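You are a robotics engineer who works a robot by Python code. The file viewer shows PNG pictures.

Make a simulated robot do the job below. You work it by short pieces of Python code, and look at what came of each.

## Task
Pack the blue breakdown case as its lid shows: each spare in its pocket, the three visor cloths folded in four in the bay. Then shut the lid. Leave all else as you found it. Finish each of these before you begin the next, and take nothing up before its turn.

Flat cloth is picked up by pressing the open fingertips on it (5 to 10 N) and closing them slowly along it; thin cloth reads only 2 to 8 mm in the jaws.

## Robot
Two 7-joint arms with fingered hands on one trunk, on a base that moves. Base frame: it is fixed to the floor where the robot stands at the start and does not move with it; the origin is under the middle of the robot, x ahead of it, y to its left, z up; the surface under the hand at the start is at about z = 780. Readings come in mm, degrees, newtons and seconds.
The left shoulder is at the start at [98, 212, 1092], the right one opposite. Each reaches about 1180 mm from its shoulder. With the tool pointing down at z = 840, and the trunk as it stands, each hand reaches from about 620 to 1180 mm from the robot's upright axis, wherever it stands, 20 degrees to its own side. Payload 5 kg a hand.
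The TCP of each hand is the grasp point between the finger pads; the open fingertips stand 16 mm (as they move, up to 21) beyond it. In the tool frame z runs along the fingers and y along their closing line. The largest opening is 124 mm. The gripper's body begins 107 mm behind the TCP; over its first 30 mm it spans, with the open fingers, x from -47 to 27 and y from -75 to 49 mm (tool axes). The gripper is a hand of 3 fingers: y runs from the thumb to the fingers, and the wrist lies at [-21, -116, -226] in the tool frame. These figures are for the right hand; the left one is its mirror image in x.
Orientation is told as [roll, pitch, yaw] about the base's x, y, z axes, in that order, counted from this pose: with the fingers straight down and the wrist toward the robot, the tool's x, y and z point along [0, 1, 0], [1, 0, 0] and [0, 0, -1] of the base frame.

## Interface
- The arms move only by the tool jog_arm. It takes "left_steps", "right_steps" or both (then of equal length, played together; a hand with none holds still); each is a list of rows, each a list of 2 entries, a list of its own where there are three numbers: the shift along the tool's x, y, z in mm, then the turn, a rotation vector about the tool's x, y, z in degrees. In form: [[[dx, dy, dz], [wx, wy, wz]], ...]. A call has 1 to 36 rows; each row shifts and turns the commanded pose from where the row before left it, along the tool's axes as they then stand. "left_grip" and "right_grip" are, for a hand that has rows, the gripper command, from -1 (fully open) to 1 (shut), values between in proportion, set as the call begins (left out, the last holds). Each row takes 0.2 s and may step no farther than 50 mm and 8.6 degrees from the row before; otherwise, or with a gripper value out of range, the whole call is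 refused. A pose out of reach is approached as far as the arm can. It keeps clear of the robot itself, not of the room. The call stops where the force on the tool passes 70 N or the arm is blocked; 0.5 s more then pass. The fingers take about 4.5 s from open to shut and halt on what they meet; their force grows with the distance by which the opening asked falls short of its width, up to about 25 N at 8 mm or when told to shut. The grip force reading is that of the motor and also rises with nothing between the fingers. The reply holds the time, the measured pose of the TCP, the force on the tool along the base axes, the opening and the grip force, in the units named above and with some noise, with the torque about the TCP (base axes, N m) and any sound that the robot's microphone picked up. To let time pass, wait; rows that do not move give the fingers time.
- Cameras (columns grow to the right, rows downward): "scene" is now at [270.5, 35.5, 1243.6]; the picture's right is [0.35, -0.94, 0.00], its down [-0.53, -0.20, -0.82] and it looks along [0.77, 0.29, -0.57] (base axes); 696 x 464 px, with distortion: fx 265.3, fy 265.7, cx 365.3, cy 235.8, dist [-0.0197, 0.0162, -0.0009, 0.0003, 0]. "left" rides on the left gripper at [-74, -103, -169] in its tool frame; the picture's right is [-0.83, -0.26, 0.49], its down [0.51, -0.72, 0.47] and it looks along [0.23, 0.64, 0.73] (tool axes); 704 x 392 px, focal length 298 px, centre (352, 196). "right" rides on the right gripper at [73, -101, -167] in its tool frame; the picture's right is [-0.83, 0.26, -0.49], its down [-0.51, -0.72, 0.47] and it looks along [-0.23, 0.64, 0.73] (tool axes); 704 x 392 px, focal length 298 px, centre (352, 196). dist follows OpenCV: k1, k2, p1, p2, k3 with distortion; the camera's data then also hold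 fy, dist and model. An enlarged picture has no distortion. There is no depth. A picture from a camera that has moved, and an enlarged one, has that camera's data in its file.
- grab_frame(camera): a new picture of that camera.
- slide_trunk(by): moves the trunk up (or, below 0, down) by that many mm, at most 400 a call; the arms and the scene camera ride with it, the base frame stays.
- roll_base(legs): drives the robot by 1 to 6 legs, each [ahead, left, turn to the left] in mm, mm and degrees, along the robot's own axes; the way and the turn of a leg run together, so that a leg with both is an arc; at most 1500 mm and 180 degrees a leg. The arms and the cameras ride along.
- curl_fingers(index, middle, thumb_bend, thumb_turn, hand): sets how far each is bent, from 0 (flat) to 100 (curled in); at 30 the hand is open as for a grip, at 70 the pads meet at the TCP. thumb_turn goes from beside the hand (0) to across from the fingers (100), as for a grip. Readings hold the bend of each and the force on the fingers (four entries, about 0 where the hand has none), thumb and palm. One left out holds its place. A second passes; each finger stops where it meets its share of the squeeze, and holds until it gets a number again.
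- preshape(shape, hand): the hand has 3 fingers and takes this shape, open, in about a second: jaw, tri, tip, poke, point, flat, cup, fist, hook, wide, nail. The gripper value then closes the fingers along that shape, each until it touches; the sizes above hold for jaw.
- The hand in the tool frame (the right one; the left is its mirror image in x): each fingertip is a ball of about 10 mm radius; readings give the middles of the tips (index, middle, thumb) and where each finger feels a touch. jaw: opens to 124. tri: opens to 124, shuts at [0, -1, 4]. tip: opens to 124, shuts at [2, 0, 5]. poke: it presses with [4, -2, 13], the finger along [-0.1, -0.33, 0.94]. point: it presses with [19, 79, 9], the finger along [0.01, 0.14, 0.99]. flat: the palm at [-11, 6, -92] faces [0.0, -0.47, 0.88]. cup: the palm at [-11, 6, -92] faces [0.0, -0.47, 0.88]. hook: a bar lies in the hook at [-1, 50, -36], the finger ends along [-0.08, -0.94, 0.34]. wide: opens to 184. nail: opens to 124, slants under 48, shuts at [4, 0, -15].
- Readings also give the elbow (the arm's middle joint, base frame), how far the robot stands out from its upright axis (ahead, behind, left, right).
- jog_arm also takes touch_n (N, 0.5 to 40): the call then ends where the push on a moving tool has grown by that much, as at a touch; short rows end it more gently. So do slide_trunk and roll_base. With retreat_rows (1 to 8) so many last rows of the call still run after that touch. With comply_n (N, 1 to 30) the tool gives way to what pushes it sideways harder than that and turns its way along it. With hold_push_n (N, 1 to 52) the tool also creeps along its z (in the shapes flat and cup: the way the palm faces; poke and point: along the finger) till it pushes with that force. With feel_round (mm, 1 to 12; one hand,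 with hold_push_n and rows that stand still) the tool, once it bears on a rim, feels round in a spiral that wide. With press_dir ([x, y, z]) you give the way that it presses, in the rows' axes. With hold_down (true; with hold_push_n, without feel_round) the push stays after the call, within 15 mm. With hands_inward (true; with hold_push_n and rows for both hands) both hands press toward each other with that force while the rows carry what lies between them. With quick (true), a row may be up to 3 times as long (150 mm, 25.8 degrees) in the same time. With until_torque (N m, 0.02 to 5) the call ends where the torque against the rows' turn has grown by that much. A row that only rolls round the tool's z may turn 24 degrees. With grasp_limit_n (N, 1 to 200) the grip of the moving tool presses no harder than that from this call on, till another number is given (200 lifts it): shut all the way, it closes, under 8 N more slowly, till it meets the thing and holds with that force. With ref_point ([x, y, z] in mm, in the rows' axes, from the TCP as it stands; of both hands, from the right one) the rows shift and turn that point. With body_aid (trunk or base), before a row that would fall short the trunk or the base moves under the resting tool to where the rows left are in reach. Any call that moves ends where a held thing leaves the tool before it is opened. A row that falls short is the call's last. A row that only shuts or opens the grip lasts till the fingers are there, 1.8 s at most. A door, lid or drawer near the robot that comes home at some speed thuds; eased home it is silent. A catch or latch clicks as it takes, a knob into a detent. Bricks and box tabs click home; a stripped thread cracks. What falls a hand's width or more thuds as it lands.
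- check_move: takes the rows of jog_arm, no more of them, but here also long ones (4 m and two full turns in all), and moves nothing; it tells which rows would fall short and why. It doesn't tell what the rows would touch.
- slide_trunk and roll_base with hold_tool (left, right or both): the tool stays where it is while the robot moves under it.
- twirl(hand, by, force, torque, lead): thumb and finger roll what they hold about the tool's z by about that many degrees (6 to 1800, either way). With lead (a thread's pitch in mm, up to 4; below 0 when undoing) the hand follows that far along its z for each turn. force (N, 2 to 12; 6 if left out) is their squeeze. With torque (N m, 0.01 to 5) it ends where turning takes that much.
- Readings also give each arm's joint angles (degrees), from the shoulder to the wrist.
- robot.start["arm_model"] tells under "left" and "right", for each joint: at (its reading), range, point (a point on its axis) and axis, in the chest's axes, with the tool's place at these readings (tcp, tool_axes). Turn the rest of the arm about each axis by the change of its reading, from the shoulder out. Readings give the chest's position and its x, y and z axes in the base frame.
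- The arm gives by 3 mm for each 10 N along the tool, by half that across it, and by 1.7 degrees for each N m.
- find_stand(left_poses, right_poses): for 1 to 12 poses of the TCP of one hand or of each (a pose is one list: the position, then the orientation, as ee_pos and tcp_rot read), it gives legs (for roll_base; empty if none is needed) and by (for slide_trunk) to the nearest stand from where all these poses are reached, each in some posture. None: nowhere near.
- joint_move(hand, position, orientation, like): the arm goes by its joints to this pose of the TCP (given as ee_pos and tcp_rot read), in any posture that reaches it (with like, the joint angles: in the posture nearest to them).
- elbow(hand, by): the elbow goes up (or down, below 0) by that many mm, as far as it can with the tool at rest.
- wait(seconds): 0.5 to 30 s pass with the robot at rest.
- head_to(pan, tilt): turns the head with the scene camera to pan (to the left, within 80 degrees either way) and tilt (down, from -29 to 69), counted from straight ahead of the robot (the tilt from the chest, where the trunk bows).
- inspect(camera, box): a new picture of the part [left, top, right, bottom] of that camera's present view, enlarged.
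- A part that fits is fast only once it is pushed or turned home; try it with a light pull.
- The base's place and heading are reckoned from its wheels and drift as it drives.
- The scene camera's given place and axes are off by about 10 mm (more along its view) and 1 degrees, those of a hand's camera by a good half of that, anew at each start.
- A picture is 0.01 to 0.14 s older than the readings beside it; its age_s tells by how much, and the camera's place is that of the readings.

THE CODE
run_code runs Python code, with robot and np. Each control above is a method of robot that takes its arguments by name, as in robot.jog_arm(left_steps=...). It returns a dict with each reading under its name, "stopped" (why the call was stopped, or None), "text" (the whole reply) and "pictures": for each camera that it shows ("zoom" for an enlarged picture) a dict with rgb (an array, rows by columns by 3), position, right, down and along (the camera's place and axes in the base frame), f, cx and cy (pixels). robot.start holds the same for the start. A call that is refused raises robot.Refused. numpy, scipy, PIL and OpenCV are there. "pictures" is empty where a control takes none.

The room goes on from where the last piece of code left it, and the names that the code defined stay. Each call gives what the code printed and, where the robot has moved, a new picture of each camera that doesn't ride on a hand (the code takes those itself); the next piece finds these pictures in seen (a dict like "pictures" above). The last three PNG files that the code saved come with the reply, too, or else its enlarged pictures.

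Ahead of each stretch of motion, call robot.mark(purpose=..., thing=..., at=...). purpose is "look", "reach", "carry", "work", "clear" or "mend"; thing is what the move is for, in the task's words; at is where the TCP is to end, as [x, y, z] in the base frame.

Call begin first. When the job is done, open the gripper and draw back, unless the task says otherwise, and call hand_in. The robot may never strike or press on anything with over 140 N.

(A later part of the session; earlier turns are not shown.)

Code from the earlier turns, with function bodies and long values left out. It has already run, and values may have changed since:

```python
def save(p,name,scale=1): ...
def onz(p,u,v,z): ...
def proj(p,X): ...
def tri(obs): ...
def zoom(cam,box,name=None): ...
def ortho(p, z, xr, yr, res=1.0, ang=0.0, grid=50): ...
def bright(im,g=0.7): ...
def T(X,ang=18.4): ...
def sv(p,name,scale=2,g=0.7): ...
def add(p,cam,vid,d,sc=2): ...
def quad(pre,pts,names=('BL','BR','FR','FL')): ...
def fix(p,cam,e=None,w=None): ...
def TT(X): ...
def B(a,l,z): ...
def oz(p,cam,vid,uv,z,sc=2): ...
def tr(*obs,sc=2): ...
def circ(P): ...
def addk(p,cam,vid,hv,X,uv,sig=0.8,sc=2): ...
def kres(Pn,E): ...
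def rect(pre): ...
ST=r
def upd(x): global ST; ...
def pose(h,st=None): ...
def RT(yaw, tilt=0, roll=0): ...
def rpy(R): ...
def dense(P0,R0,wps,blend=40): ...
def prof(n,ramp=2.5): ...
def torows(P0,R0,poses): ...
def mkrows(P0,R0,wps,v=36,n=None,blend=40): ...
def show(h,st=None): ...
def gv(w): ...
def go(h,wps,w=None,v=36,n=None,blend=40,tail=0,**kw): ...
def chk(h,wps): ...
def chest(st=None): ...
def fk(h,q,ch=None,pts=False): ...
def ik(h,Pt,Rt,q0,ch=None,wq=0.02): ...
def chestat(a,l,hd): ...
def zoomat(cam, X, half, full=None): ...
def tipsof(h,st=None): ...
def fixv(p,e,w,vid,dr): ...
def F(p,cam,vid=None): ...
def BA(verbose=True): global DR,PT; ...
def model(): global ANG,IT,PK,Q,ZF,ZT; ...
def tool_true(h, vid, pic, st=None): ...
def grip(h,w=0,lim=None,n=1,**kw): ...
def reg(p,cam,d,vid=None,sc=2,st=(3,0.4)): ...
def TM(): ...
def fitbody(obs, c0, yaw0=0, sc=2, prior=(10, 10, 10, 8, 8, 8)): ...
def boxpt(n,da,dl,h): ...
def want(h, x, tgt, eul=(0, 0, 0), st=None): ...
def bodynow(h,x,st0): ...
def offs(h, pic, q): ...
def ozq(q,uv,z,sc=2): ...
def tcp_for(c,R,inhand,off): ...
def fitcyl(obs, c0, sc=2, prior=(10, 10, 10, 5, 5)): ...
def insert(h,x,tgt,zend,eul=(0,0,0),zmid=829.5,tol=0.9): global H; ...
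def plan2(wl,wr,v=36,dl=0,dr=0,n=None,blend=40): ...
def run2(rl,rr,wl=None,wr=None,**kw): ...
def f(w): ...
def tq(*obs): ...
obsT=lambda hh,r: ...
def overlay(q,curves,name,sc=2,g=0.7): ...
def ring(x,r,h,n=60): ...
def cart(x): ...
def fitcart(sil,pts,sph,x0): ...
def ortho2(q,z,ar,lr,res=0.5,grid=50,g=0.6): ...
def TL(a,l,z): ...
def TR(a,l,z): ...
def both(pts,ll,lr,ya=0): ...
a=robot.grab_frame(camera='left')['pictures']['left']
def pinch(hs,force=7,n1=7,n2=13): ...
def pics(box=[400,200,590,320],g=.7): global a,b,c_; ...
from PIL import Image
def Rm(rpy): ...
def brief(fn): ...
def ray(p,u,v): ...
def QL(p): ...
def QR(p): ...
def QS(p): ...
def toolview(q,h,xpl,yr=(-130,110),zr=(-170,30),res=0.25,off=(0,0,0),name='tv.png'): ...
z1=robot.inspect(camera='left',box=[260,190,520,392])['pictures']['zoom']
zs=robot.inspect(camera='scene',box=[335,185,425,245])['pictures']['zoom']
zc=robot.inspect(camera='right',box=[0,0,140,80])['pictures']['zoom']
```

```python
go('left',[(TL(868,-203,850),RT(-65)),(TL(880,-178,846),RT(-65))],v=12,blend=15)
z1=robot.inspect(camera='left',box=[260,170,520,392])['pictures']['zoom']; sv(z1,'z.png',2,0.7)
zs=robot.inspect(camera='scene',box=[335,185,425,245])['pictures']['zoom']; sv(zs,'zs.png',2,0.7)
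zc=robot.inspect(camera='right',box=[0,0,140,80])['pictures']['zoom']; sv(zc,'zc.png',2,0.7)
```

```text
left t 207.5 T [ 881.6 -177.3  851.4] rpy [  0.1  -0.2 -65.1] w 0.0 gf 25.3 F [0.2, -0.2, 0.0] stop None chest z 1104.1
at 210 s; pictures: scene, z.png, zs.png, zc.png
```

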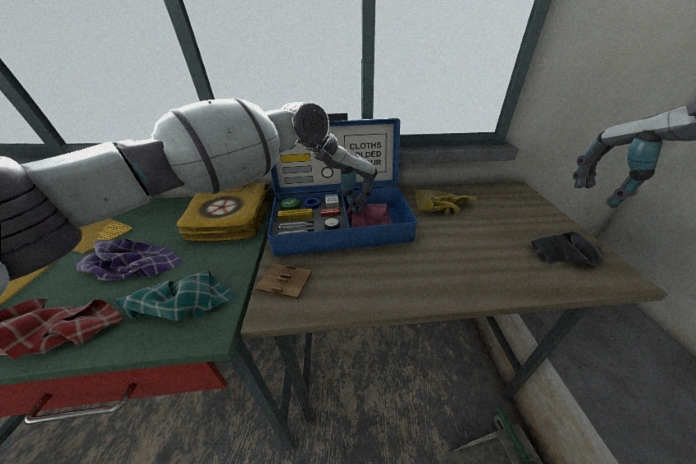

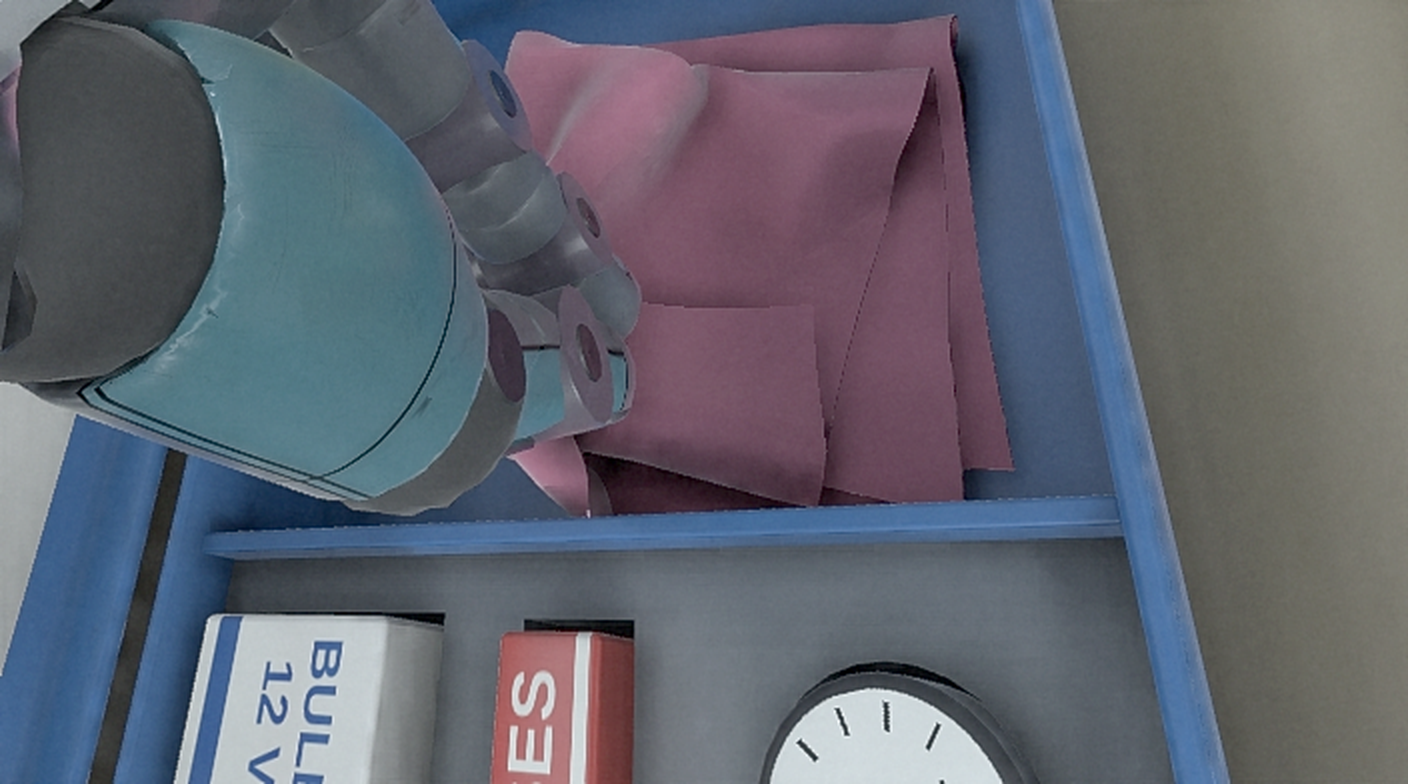

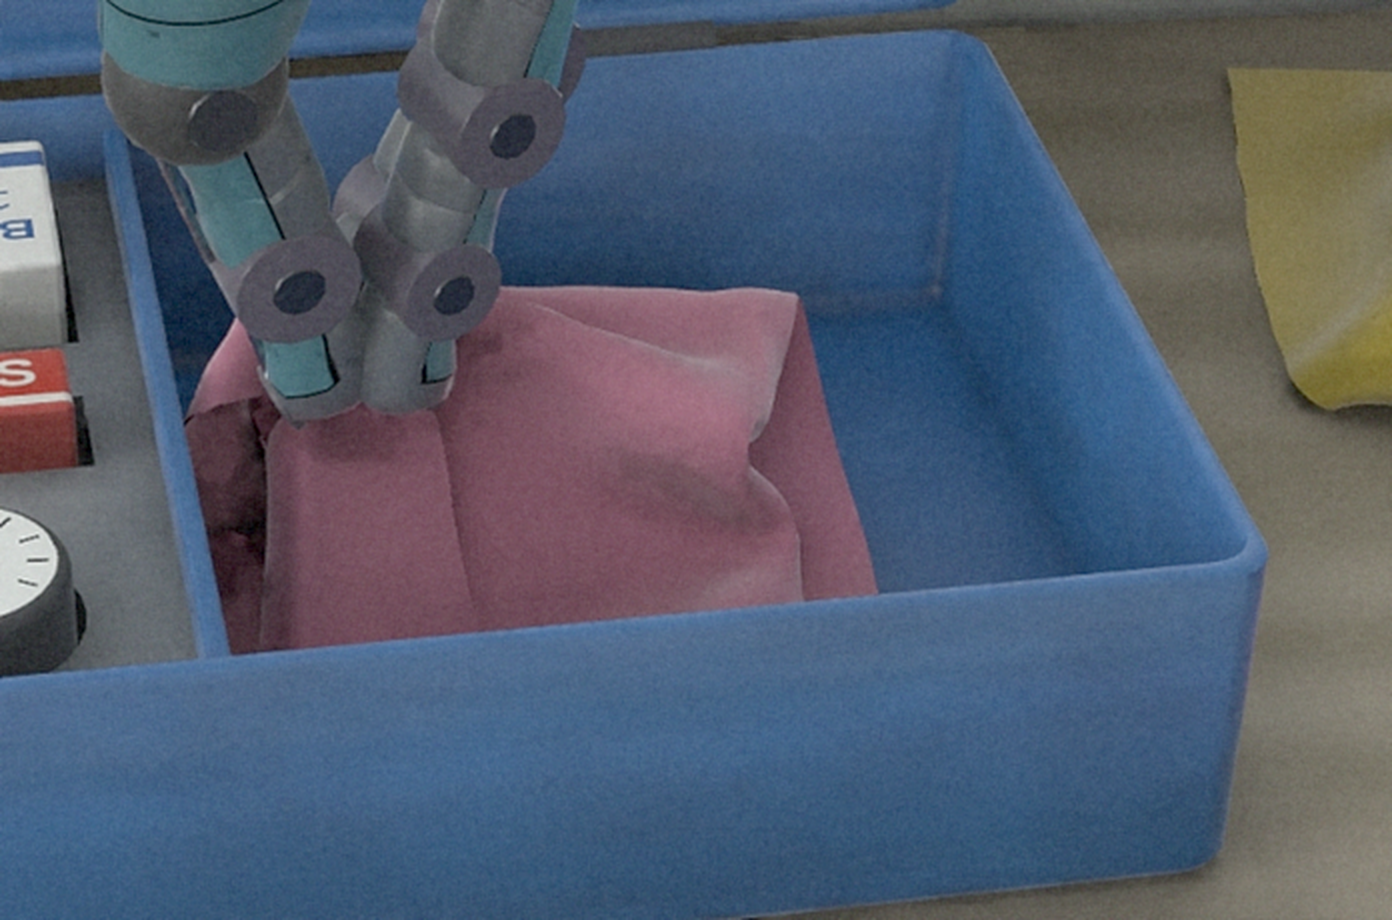

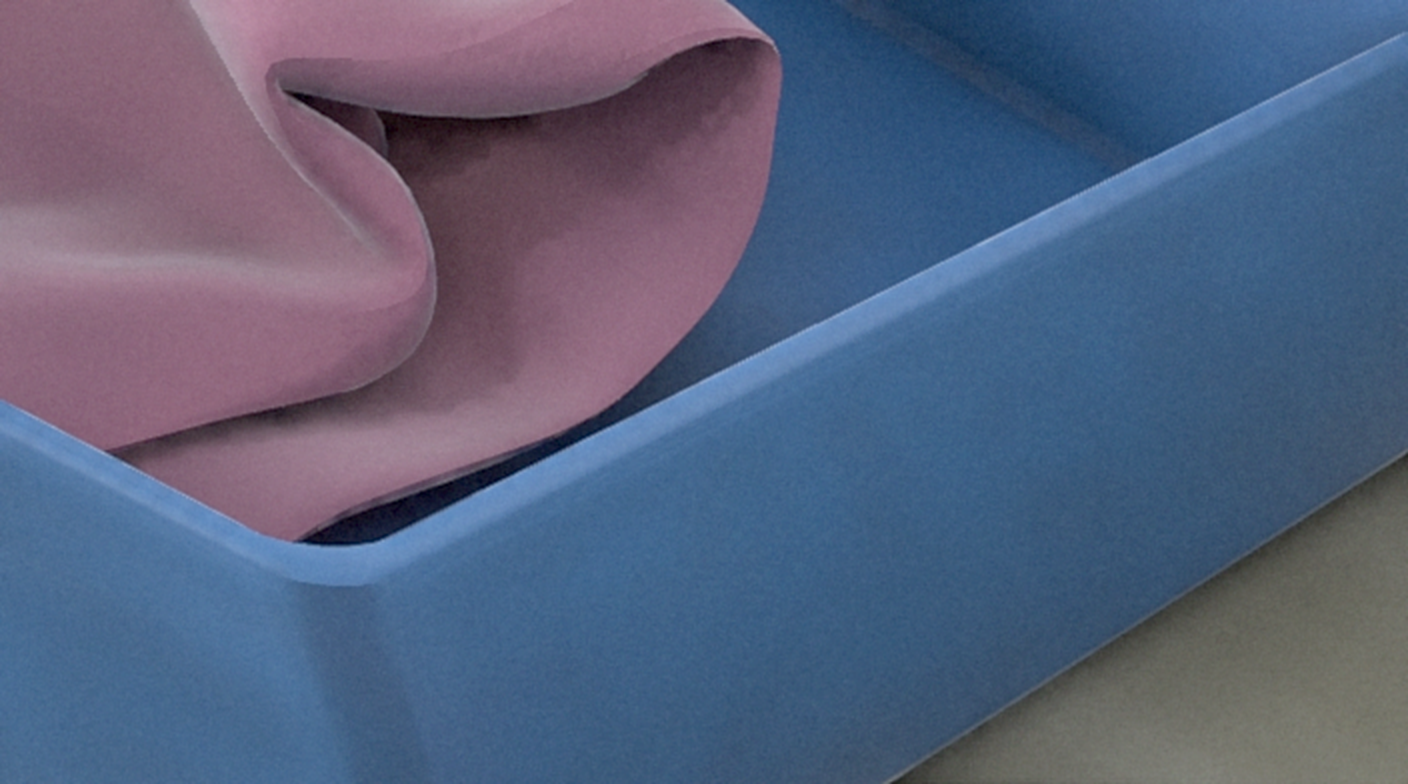

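```python
robot.mark(purpose='mend', thing='pink visor cloth: take out to refold', at=list(map(float,TL(800,-440,1110))))
wps=[(TL(868,-215,930),RT(-60)),(TL(850,-270,1060),RT(-50)),(TL(800,-440,1110),RT(-40))]
r=chk('left',wps)
print(r)
```

```text
every row is in reach
left fingertips at the last pose, as now bent (base frame): [[879.0, -259.0, 1110.0], [888.0, -238.0, 1110.0], [872.0, -248.0, 1111.0]]
{'stopped': None, 'text': 'every row is in reach\nleft fingertips at the last pose, as now bent (base frame): [[879.0, -259.0, 1110.0], [888.0, -238.0, 1110.0], [872.0, -248.0, 1111.0]]', 'every row is in reach': '', 'left fingertips at the last pose, as now bent (base frame)': [[879.0, -259.0, 1110.0], [888.0, -238.0, 1110.0], [872.0, -248.0, 1111.0]], 'pictures': {}}
at 210 s; pictures: scene
```

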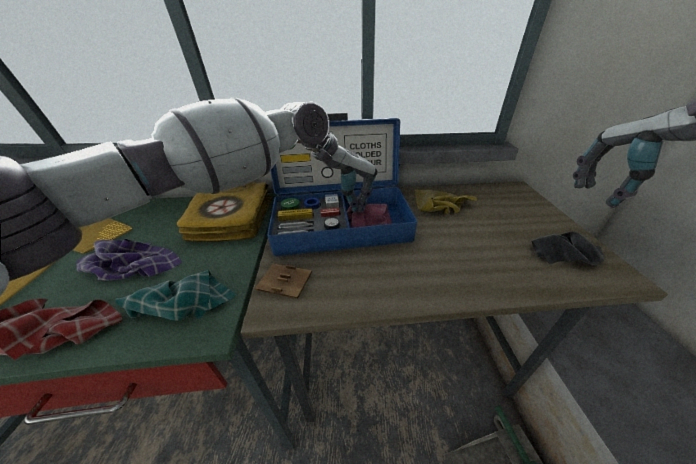

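```python
def TV(v): return np.round(TT(np.array(v,float))-TT(np.zeros(3)),2)
print('roll+20 z',TV(RT(0,0,20)[:,2]),'tilt+20 z',TV(RT(0,20,0)[:,2]),'both', TV(RT(0,25,20)[:,0]),TV(RT(0,25,20)[:,1]),TV(RT(0,25,20)[:,2]))
def chk2(wl,wr):
    Pl,Rl=pose('left');Pr,Rr=pose('right')
    x_=robot.check_move(left_steps=torows(Pl,Rl,wl),right_steps=torows(Pr,Rr,wr))
    return '\n'.join(l for l in x_['text'].split('\n') if 'fingertips' not in l)
sg=1 if TV(RT(0,0,20)[:,2])[1]<0 else -1
print('sg',sg)
for sp,ro in [(85,15),(85,20),(85,25),(85,30),(100,20),(70,25)]:
    wl=[(TL(760,-450+160,900),RT(0,0,sg*ro)),(TL(760,-450+sp/2,900),RT(0,0,sg*ro)),(TL(760,-450+sp/2,797),RT(0,0,sg*ro))]
    wr=[(TR(760,-450-160,900),RT(0,0,-sg*ro)),(TR(760,-450-sp/2,900),RT(0,0,-sg*ro)),(TR(760,-450-sp/2,797),RT(0,0,-sg*ro))]
    print(sp,ro,chk2(wl,wr))
```

```text
roll+20 z [ 0.   0.3 -0.9] tilt+20 z [ 0.3 -0.  -0.9] both [-0.1  0.9  0.3] [0.9 0.  0.4] [ 0.4  0.3 -0.8]
sg -1
85 15 every row is in reach
85 20 every row is in reach
85 25 every row is in reach
85 30 every row is in reach
100 20 every row is in reach
70 25 every row is in reach
at 212 s; pictures: scene
```

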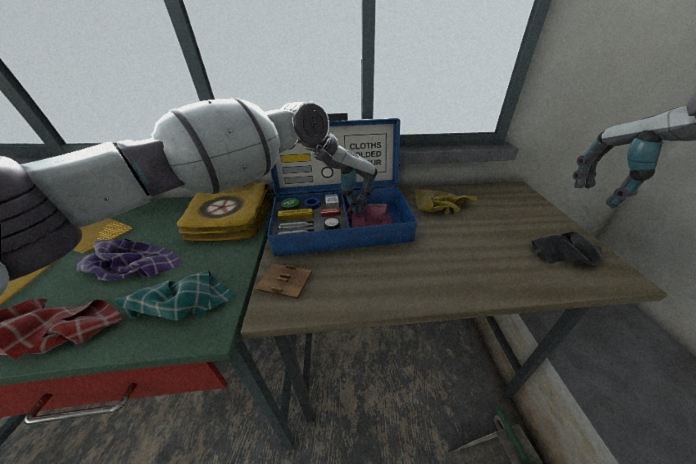

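```python
for sp,ro in [(85,10),(85,5),(85,0),(30,0),(130,0),(160,0)]:
    wl=[(TL(760,-450+160,900),RT(0,0,sg*ro)),(TL(760,-450+sp/2,900),RT(0,0,sg*ro))]
    wr=[(TR(760,-450-160,900),RT(0,0,-sg*ro)),(TR(760,-450-sp/2,900),RT(0,0,-sg*ro))]
    print(sp,ro,chk2(wl,wr))
for sp,ro,ti in [(80,20,0),(80,20,25),(80,22,35)]:
    wl=[(TL(760,-450+160,900),RT(0,0,sg*ro)),(TL(760,-450+sp/2,930),RT(0,0,sg*ro)),(TL(700,-225+sp/2,930),RT(3,0,sg*ro)),(TL(925,-222+sp/2,825),RT(3,ti,sg*ro))]
    wr=[(TR(760,-450-160,900),RT(0,0,-sg*ro)),(TR(760,-450-sp/2,930),RT(0,0,-sg*ro)),(TR(700,-225-sp/2,930),RT(3,0,-sg*ro)),(TR(925,-222-sp/2,825),RT(3,ti,-sg*ro))]
    print(sp,ro,ti,chk2(wl,wr))
```

```text
85 10 every row is in reach
85 5 every row is in reach
85 0 every row is in reach
30 0 left hand would fall short: row 2 (row 2: the arm would meet the other arm; short by 26.0 mm and 0.0 degrees; another posture of the arm reaches the last pose; with body_aid the robot looks for a place from which the rows are in reach)
right hand would fall short: row 2 (row 2: the arm would meet the other arm; short by 26.0 mm and 0.0 degrees; another posture of the arm reaches the last pose; with body_aid the robot looks for a place from which the rows are in reach)
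130 0 every row is in reach
160 0 every row is in reach
80 20 0 every row is in reach
80 20 25 every row is in reach
80 22 35 every row is in reach
at 212 s; pictures: scene
```

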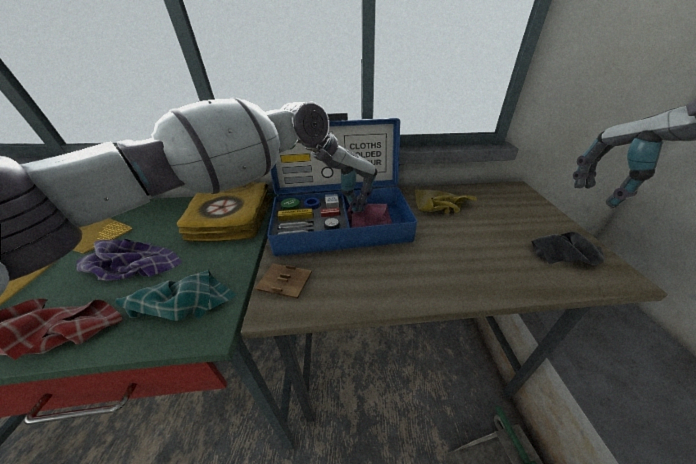

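```python
wps=[(TL(868,-215,930),RT(-60)),(TL(850,-260,1080),RT(-50)),(TL(810,-440,1125),RT(-40))]
go('left',wps,v=28,blend=60,tail=3)
pics([330,60,560,300],0.75)
```

```text
left t 216.6 T [ 811.3 -441.3 1130.7] rpy [  0.    0.1 -40.2] w 0.0 gf 25.9 F [0.4, 0.2, -0.4] stop None chest z 1103.5
at 219 s; pictures: scene, a.png, c.png, b.png
```

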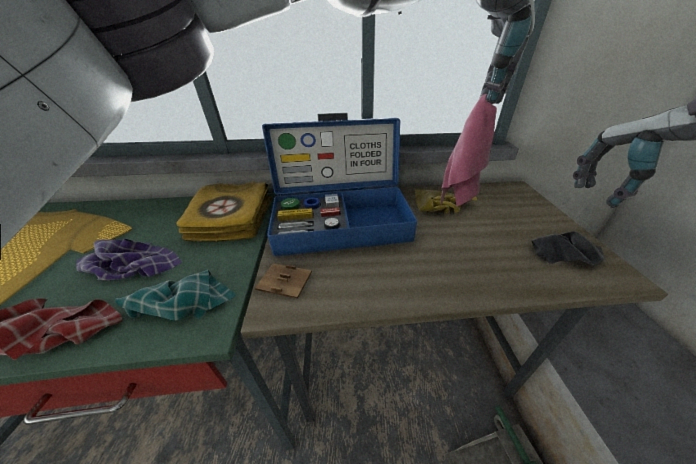

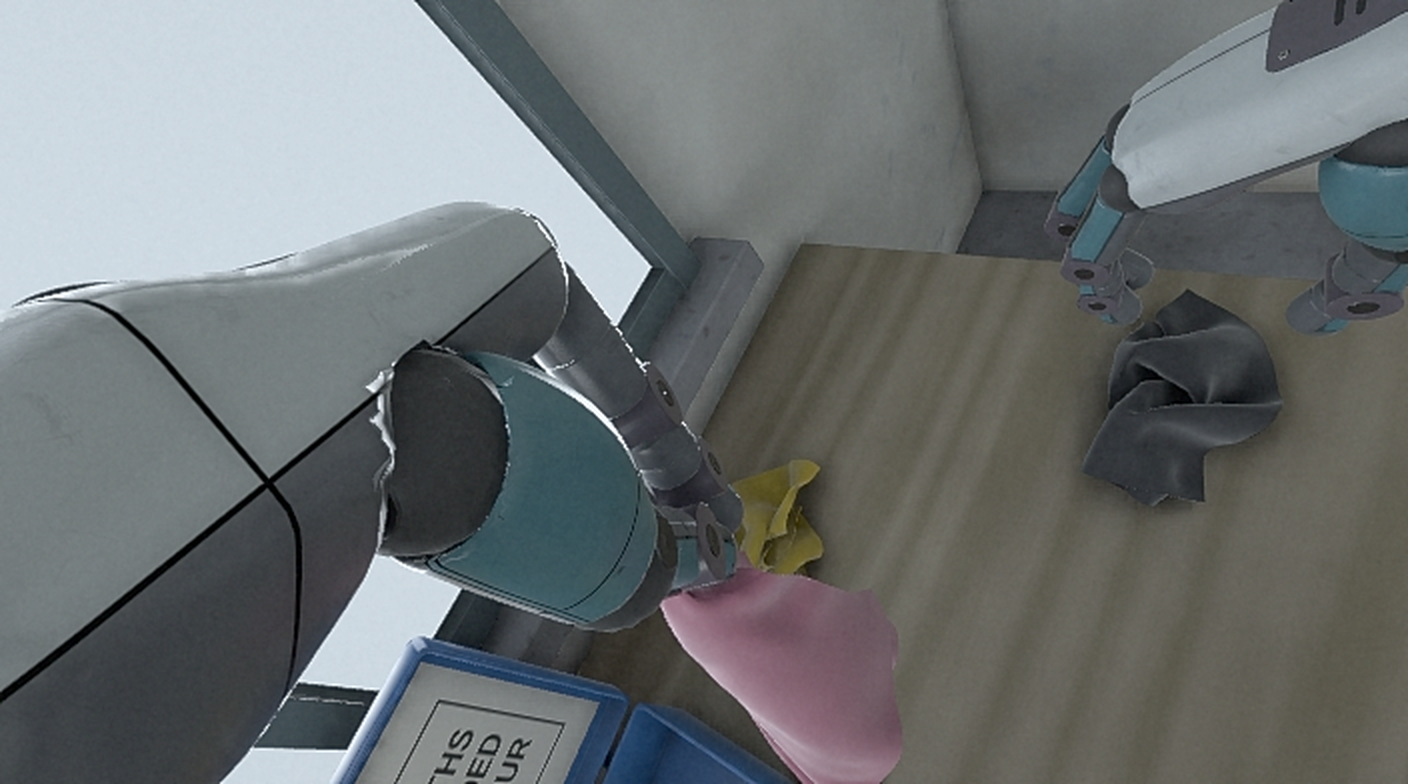

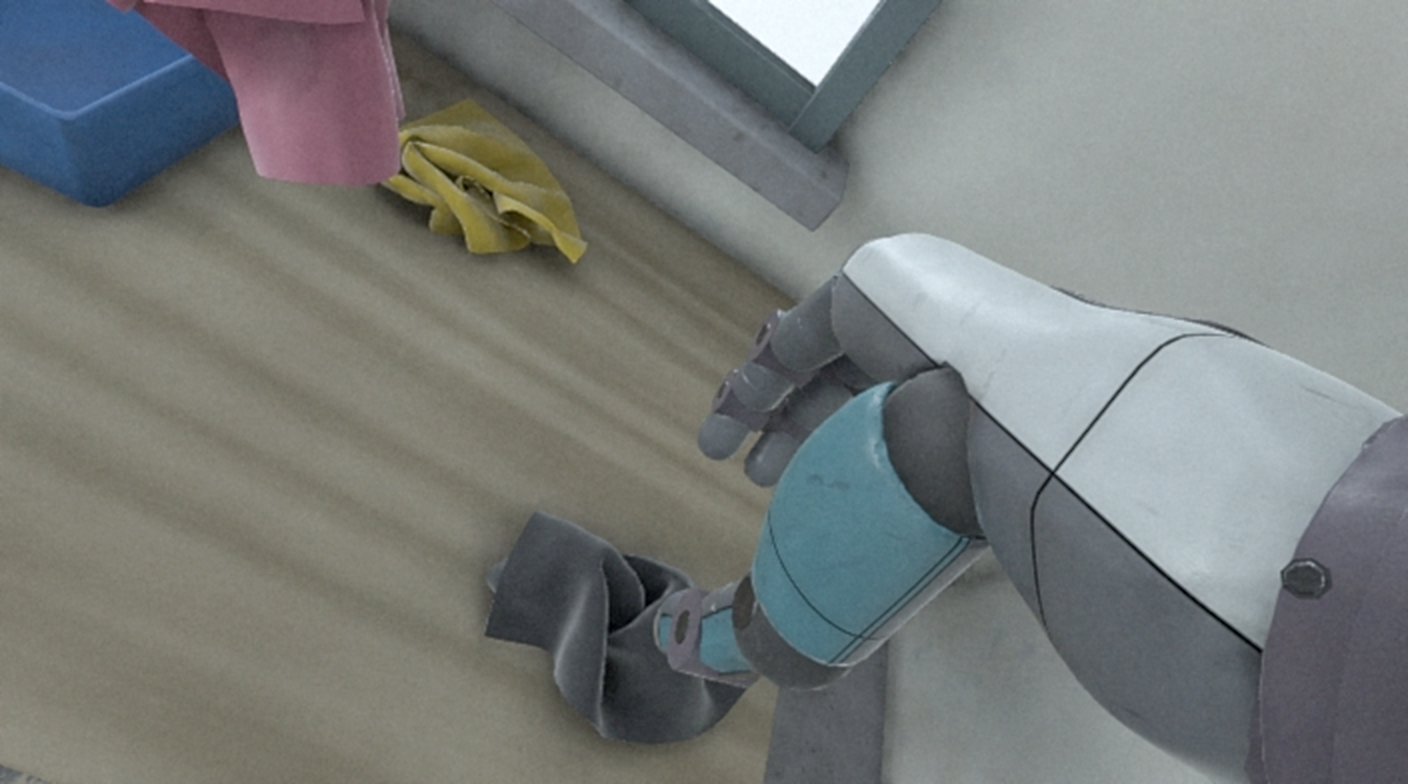

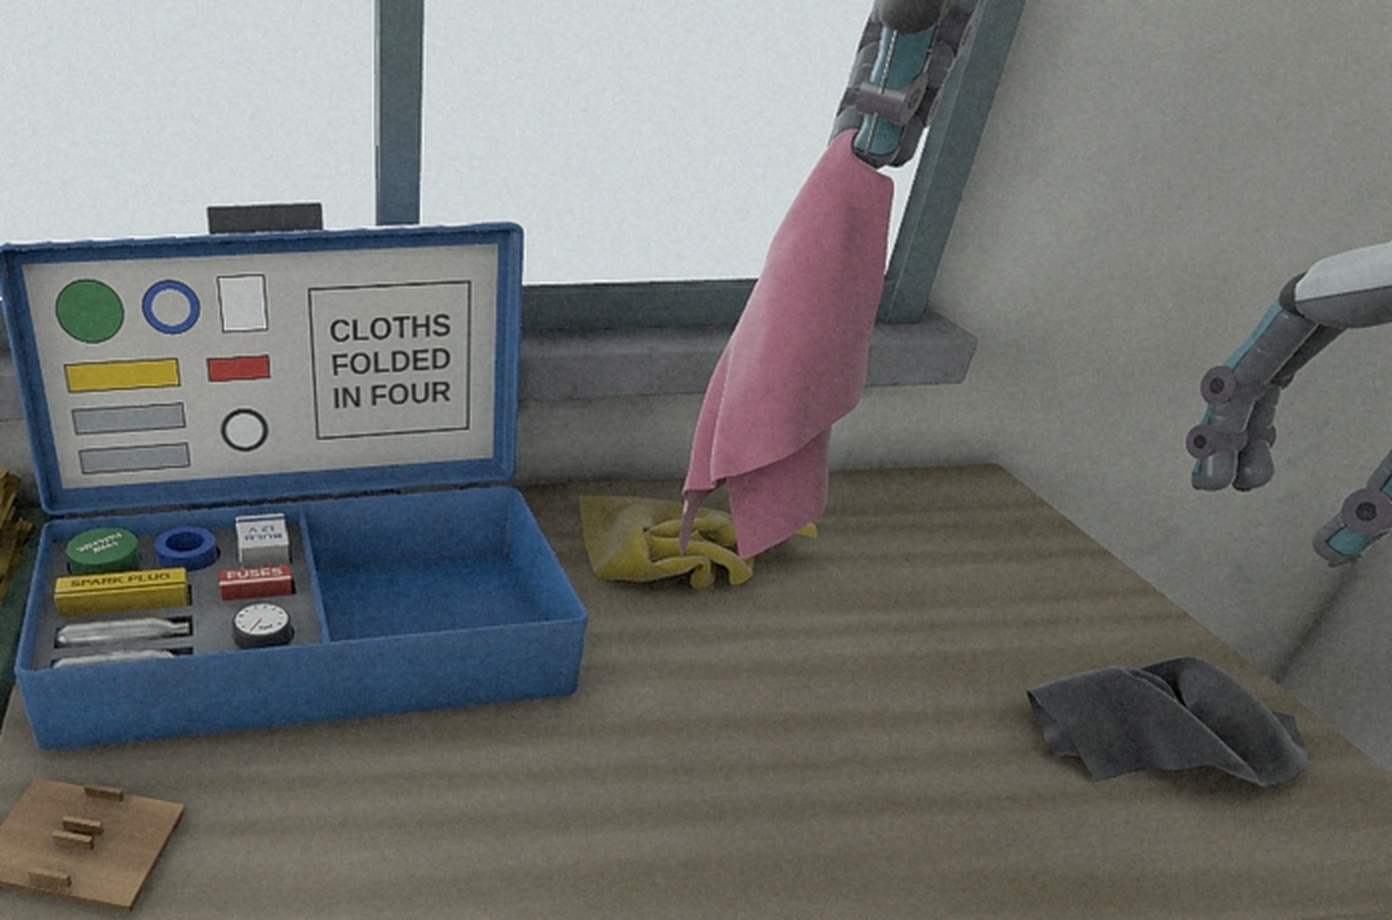

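```python
zs=robot.inspect(camera='scene',box=[425,85,515,215])['pictures']['zoom']; sv(zs,'zs.png',2,0.75)
zc=robot.inspect(camera='right',box=[40,0,240,110])['pictures']['zoom']; sv(zc,'zc.png',2,0.7)
z1=robot.inspect(camera='left',box=[300,260,500,392])['pictures']['zoom']; sv(z1,'z.png',2,0.7)
print(zs['rgb'].shape)
```

```text
(460, 696, 3)
at 224 s; pictures: zs.png, zc.png, z.png
```

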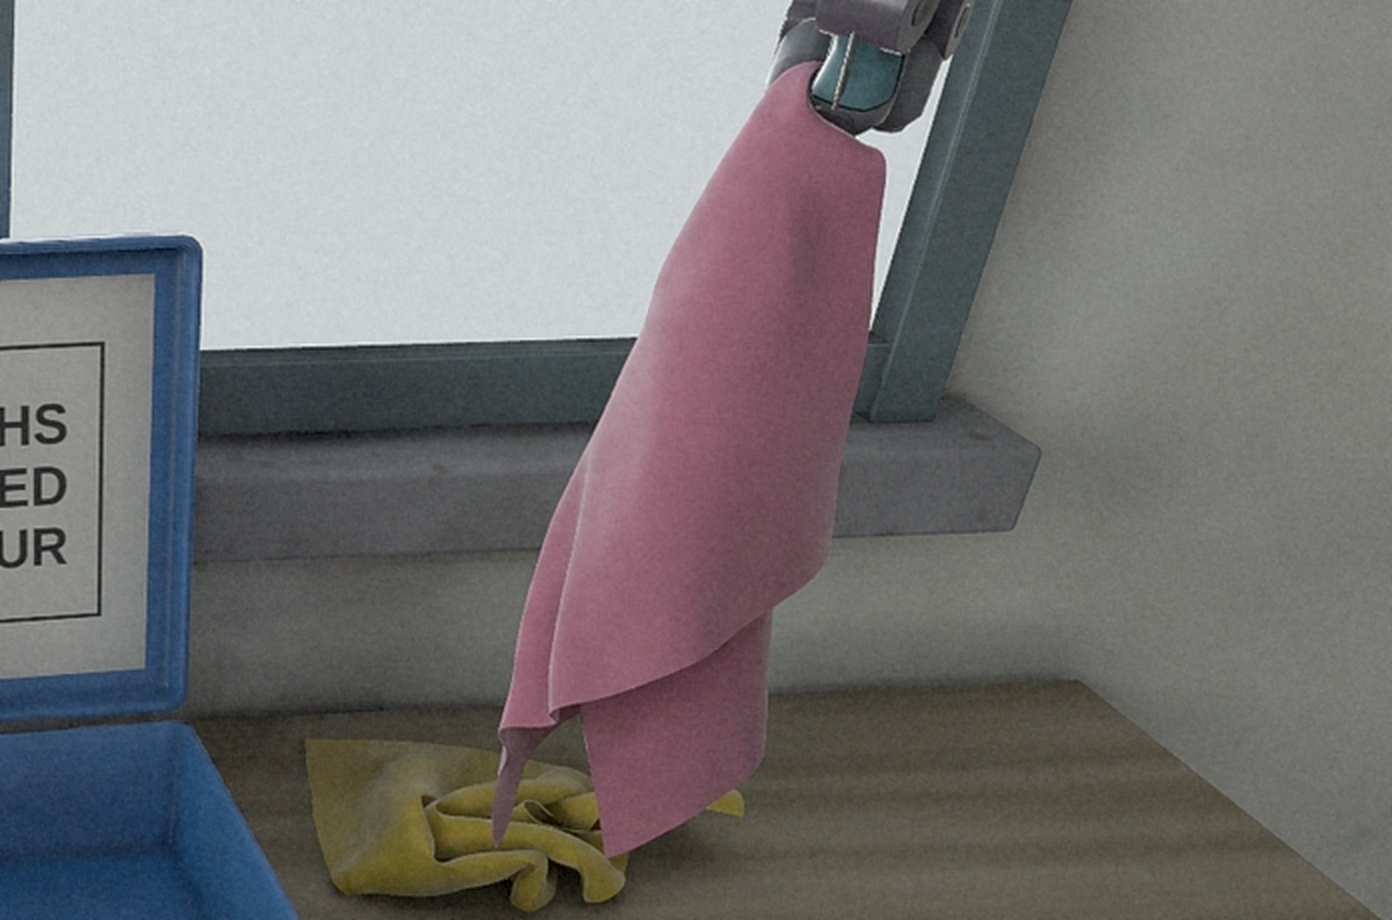

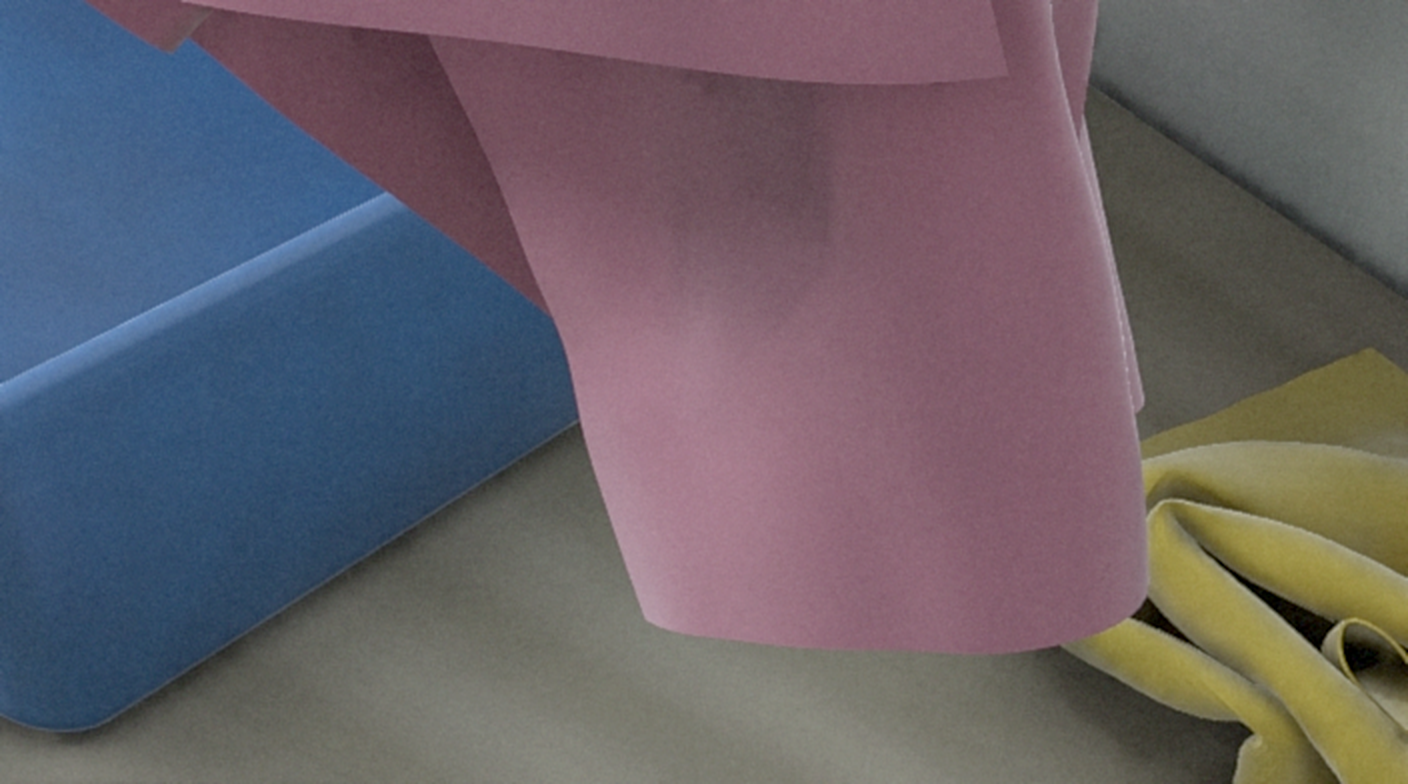

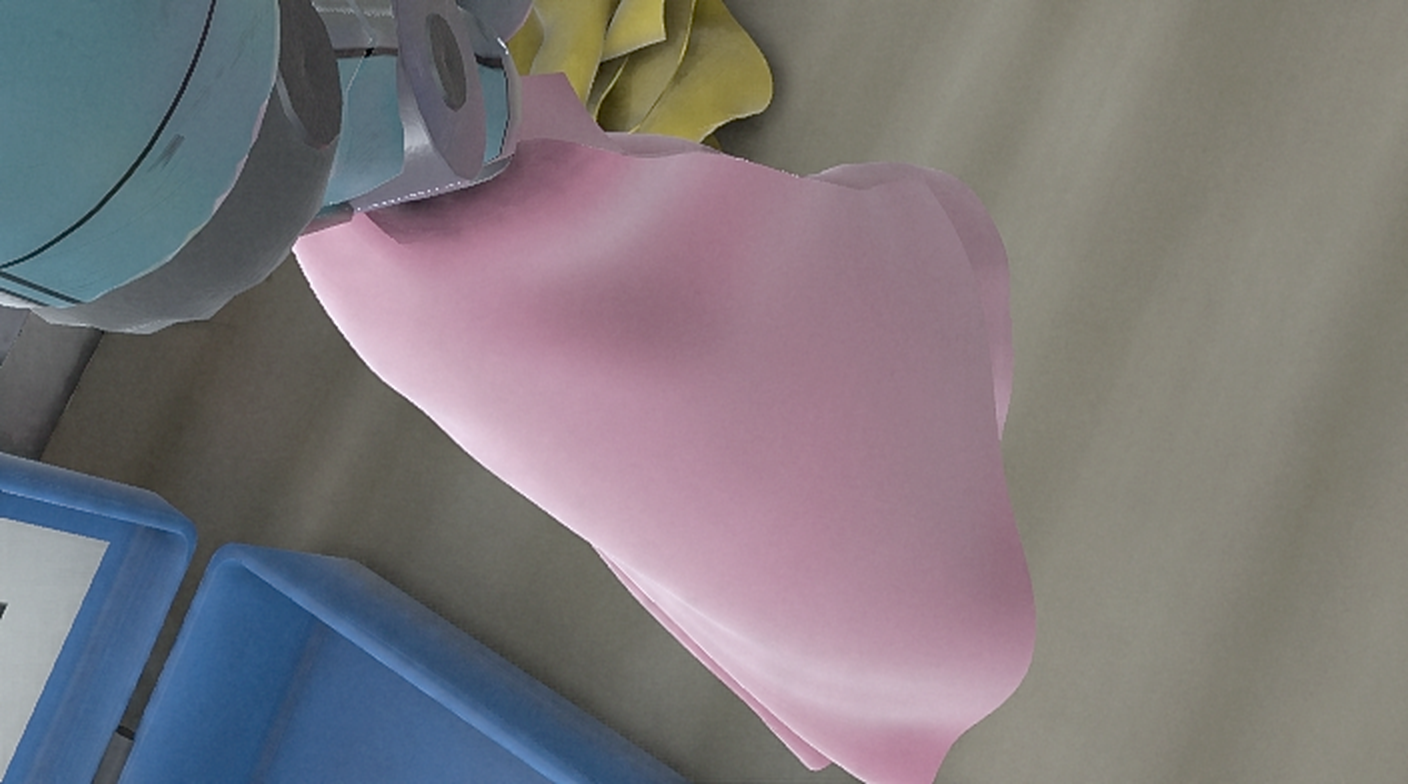

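```python
qs_=QS(zs); qc_=QR(zc)
print('c1',tq((qs_,(610,856)),(qc_,(648,622))))
for zz in (860,880,900,920): print(zz,'c2',np.round(ozq(qs_,(497,845),zz)), 'kink',np.round(ozq(qs_,(500,730),zz+30)))
print('c2?',tq((qs_,(497,845)),(qc_,(170,50))), tq((qs_,(552,712)),(qc_,(170,50))), tq((qs_,(500,730)),(qc_,(170,50))))
print('B?',tq((qs_,(825,570)),(qc_,(1005,75))))
print('right bulge',tq((qs_,(762,765)),(qc_,(1140,605))))
```

```text
c1 (array([ 795.6, -415. ,  883.2]), [0.1, 0.1])
860 c2 [ 843. -395.  860.] kink [ 877. -402.  890.]
880 c2 [ 812. -381.  880.] kink [ 841. -386.  910.]
900 c2 [ 781. -366.  900.] kink [ 804. -370.  930.]
920 c2 [ 749. -352.  920.] kink [ 768. -354.  950.]
c2? (array([ 788.6, -362.2,  913.8]), [16.4, 16.4]) (array([ 782. , -376.9,  946.1]), [1.7, 1.7]) (array([ 792.6, -365.4,  934.8]), [1.6, 1.6])
B? (array([ 793. , -458.9,  990.5]), [2.9, 2.9])
right bulge (array([ 815.2, -469.8,  910.3]), [4.7, 4.7])
at 224 s; pictures: none, as the robot has not moved
```

```python
robot.mark(purpose='mend', thing='pink visor cloth: lay out to refold', at=list(map(float,TL(868,-470,812))))
R_=RT(-40)
go('left',[(TL(630,-470,1040),R_)],v=28,tail=1)
go('left',[(TL(655,-470,1000),R_),(TL(800,-470,865),R_),(TL(862,-470,815),R_)],v=20,blend=40)
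go('left',[(TL(868,-470,816),R_)],w=28,n=5)
pics([400,170,590,330],0.75)
```

```text
left t 226.5 T [ 631.6 -469.2 1045.3] rpy [  0.    0.  -40.1] w 0.0 gf 24.4 F [0.2, -0.1, 0.0] stop None chest z 1102.9
left t 230.7 T [ 863.9 -468.7  820.8] rpy [  0.1   0.1 -39.8] w 0.0 gf 24.8 F [0.4, 0.3, -0.1] stop None chest z 1103.4
left t 232.8 T [ 869.2 -469.1  820.8] rpy [  0.1   0.  -40.3] w 26.0 gf 0.1 F [0.2, 0.2, -0.2] stop None chest z 1103.4
at 233 s; pictures: scene, a.png, c.png, b.png
```

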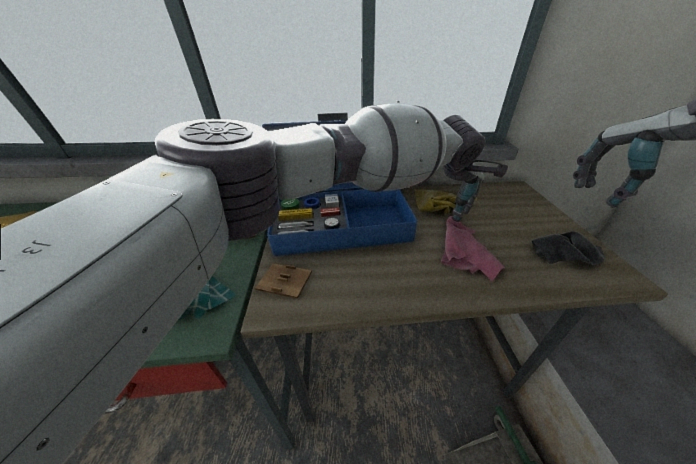

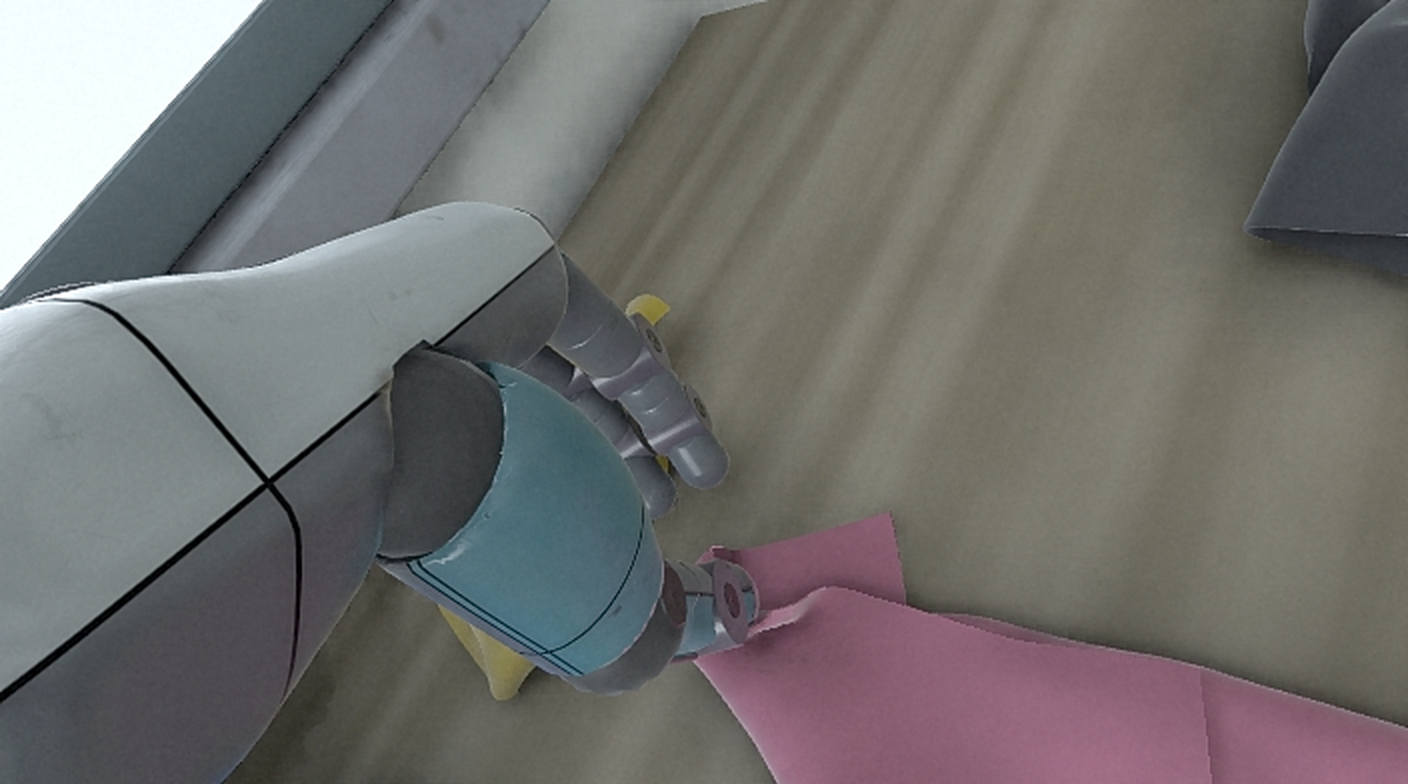

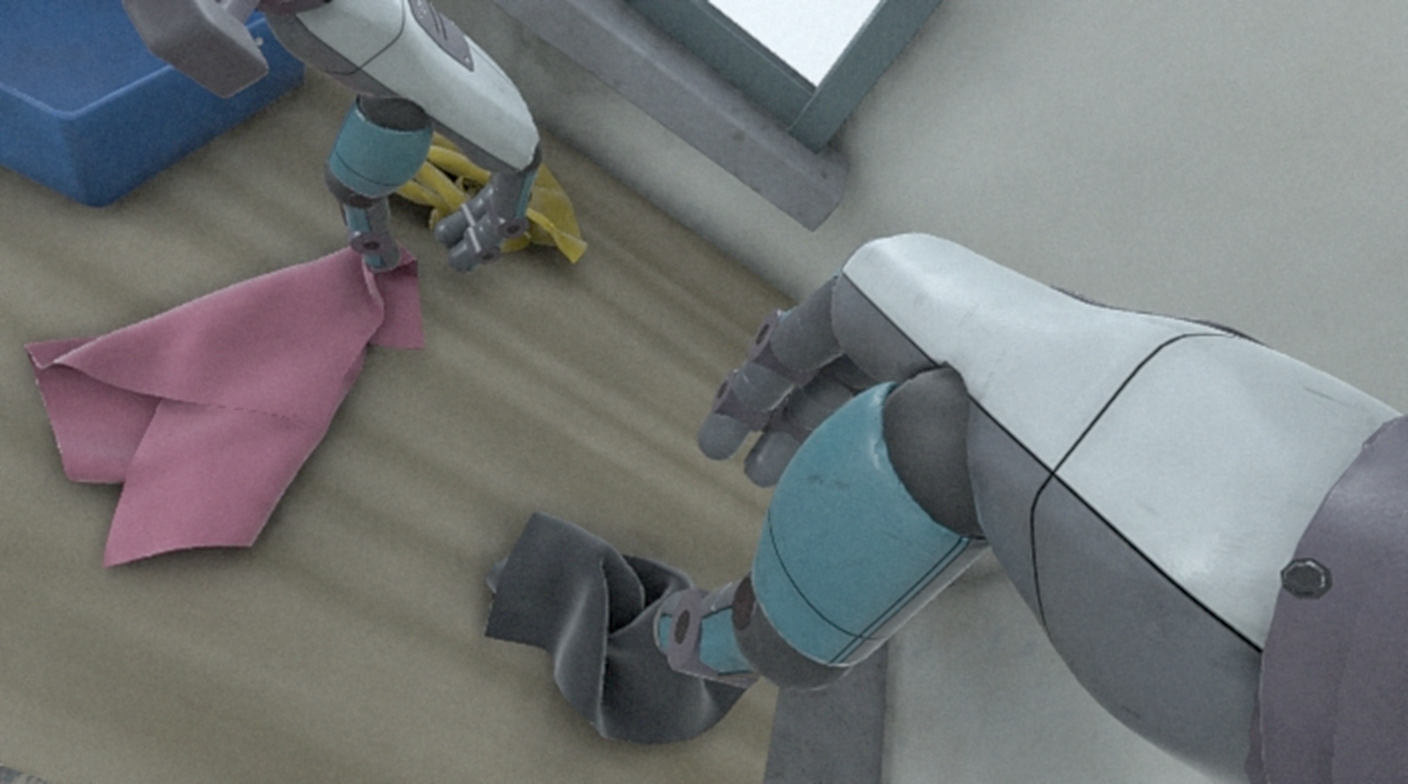

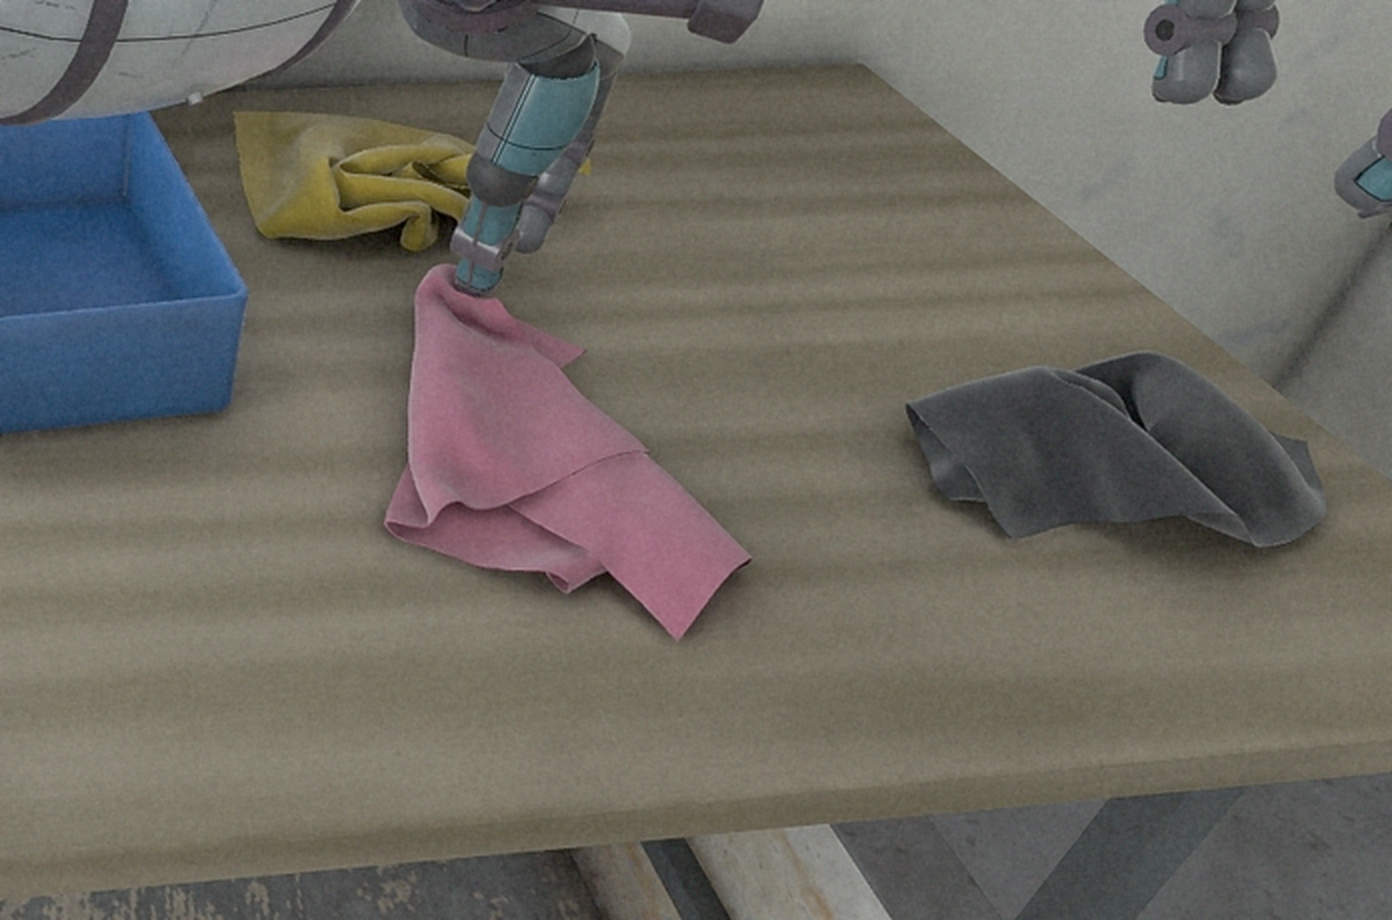

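```python
zs=robot.inspect(camera='scene',box=[435,215,515,285])['pictures']['zoom']; sv(zs,'zs.png',2,0.75)
zc=robot.inspect(camera='right',box=[0,110,230,295])['pictures']['zoom']; sv(zc,'zc.png',2,0.7)
im=ortho2(QR(zc),782,(600,900),(-580,-340),0.3,grid=20)
Image.fromarray(im).save('o.png')
```

```text
at 233 s; pictures: zs.png, zc.png, o.png
```

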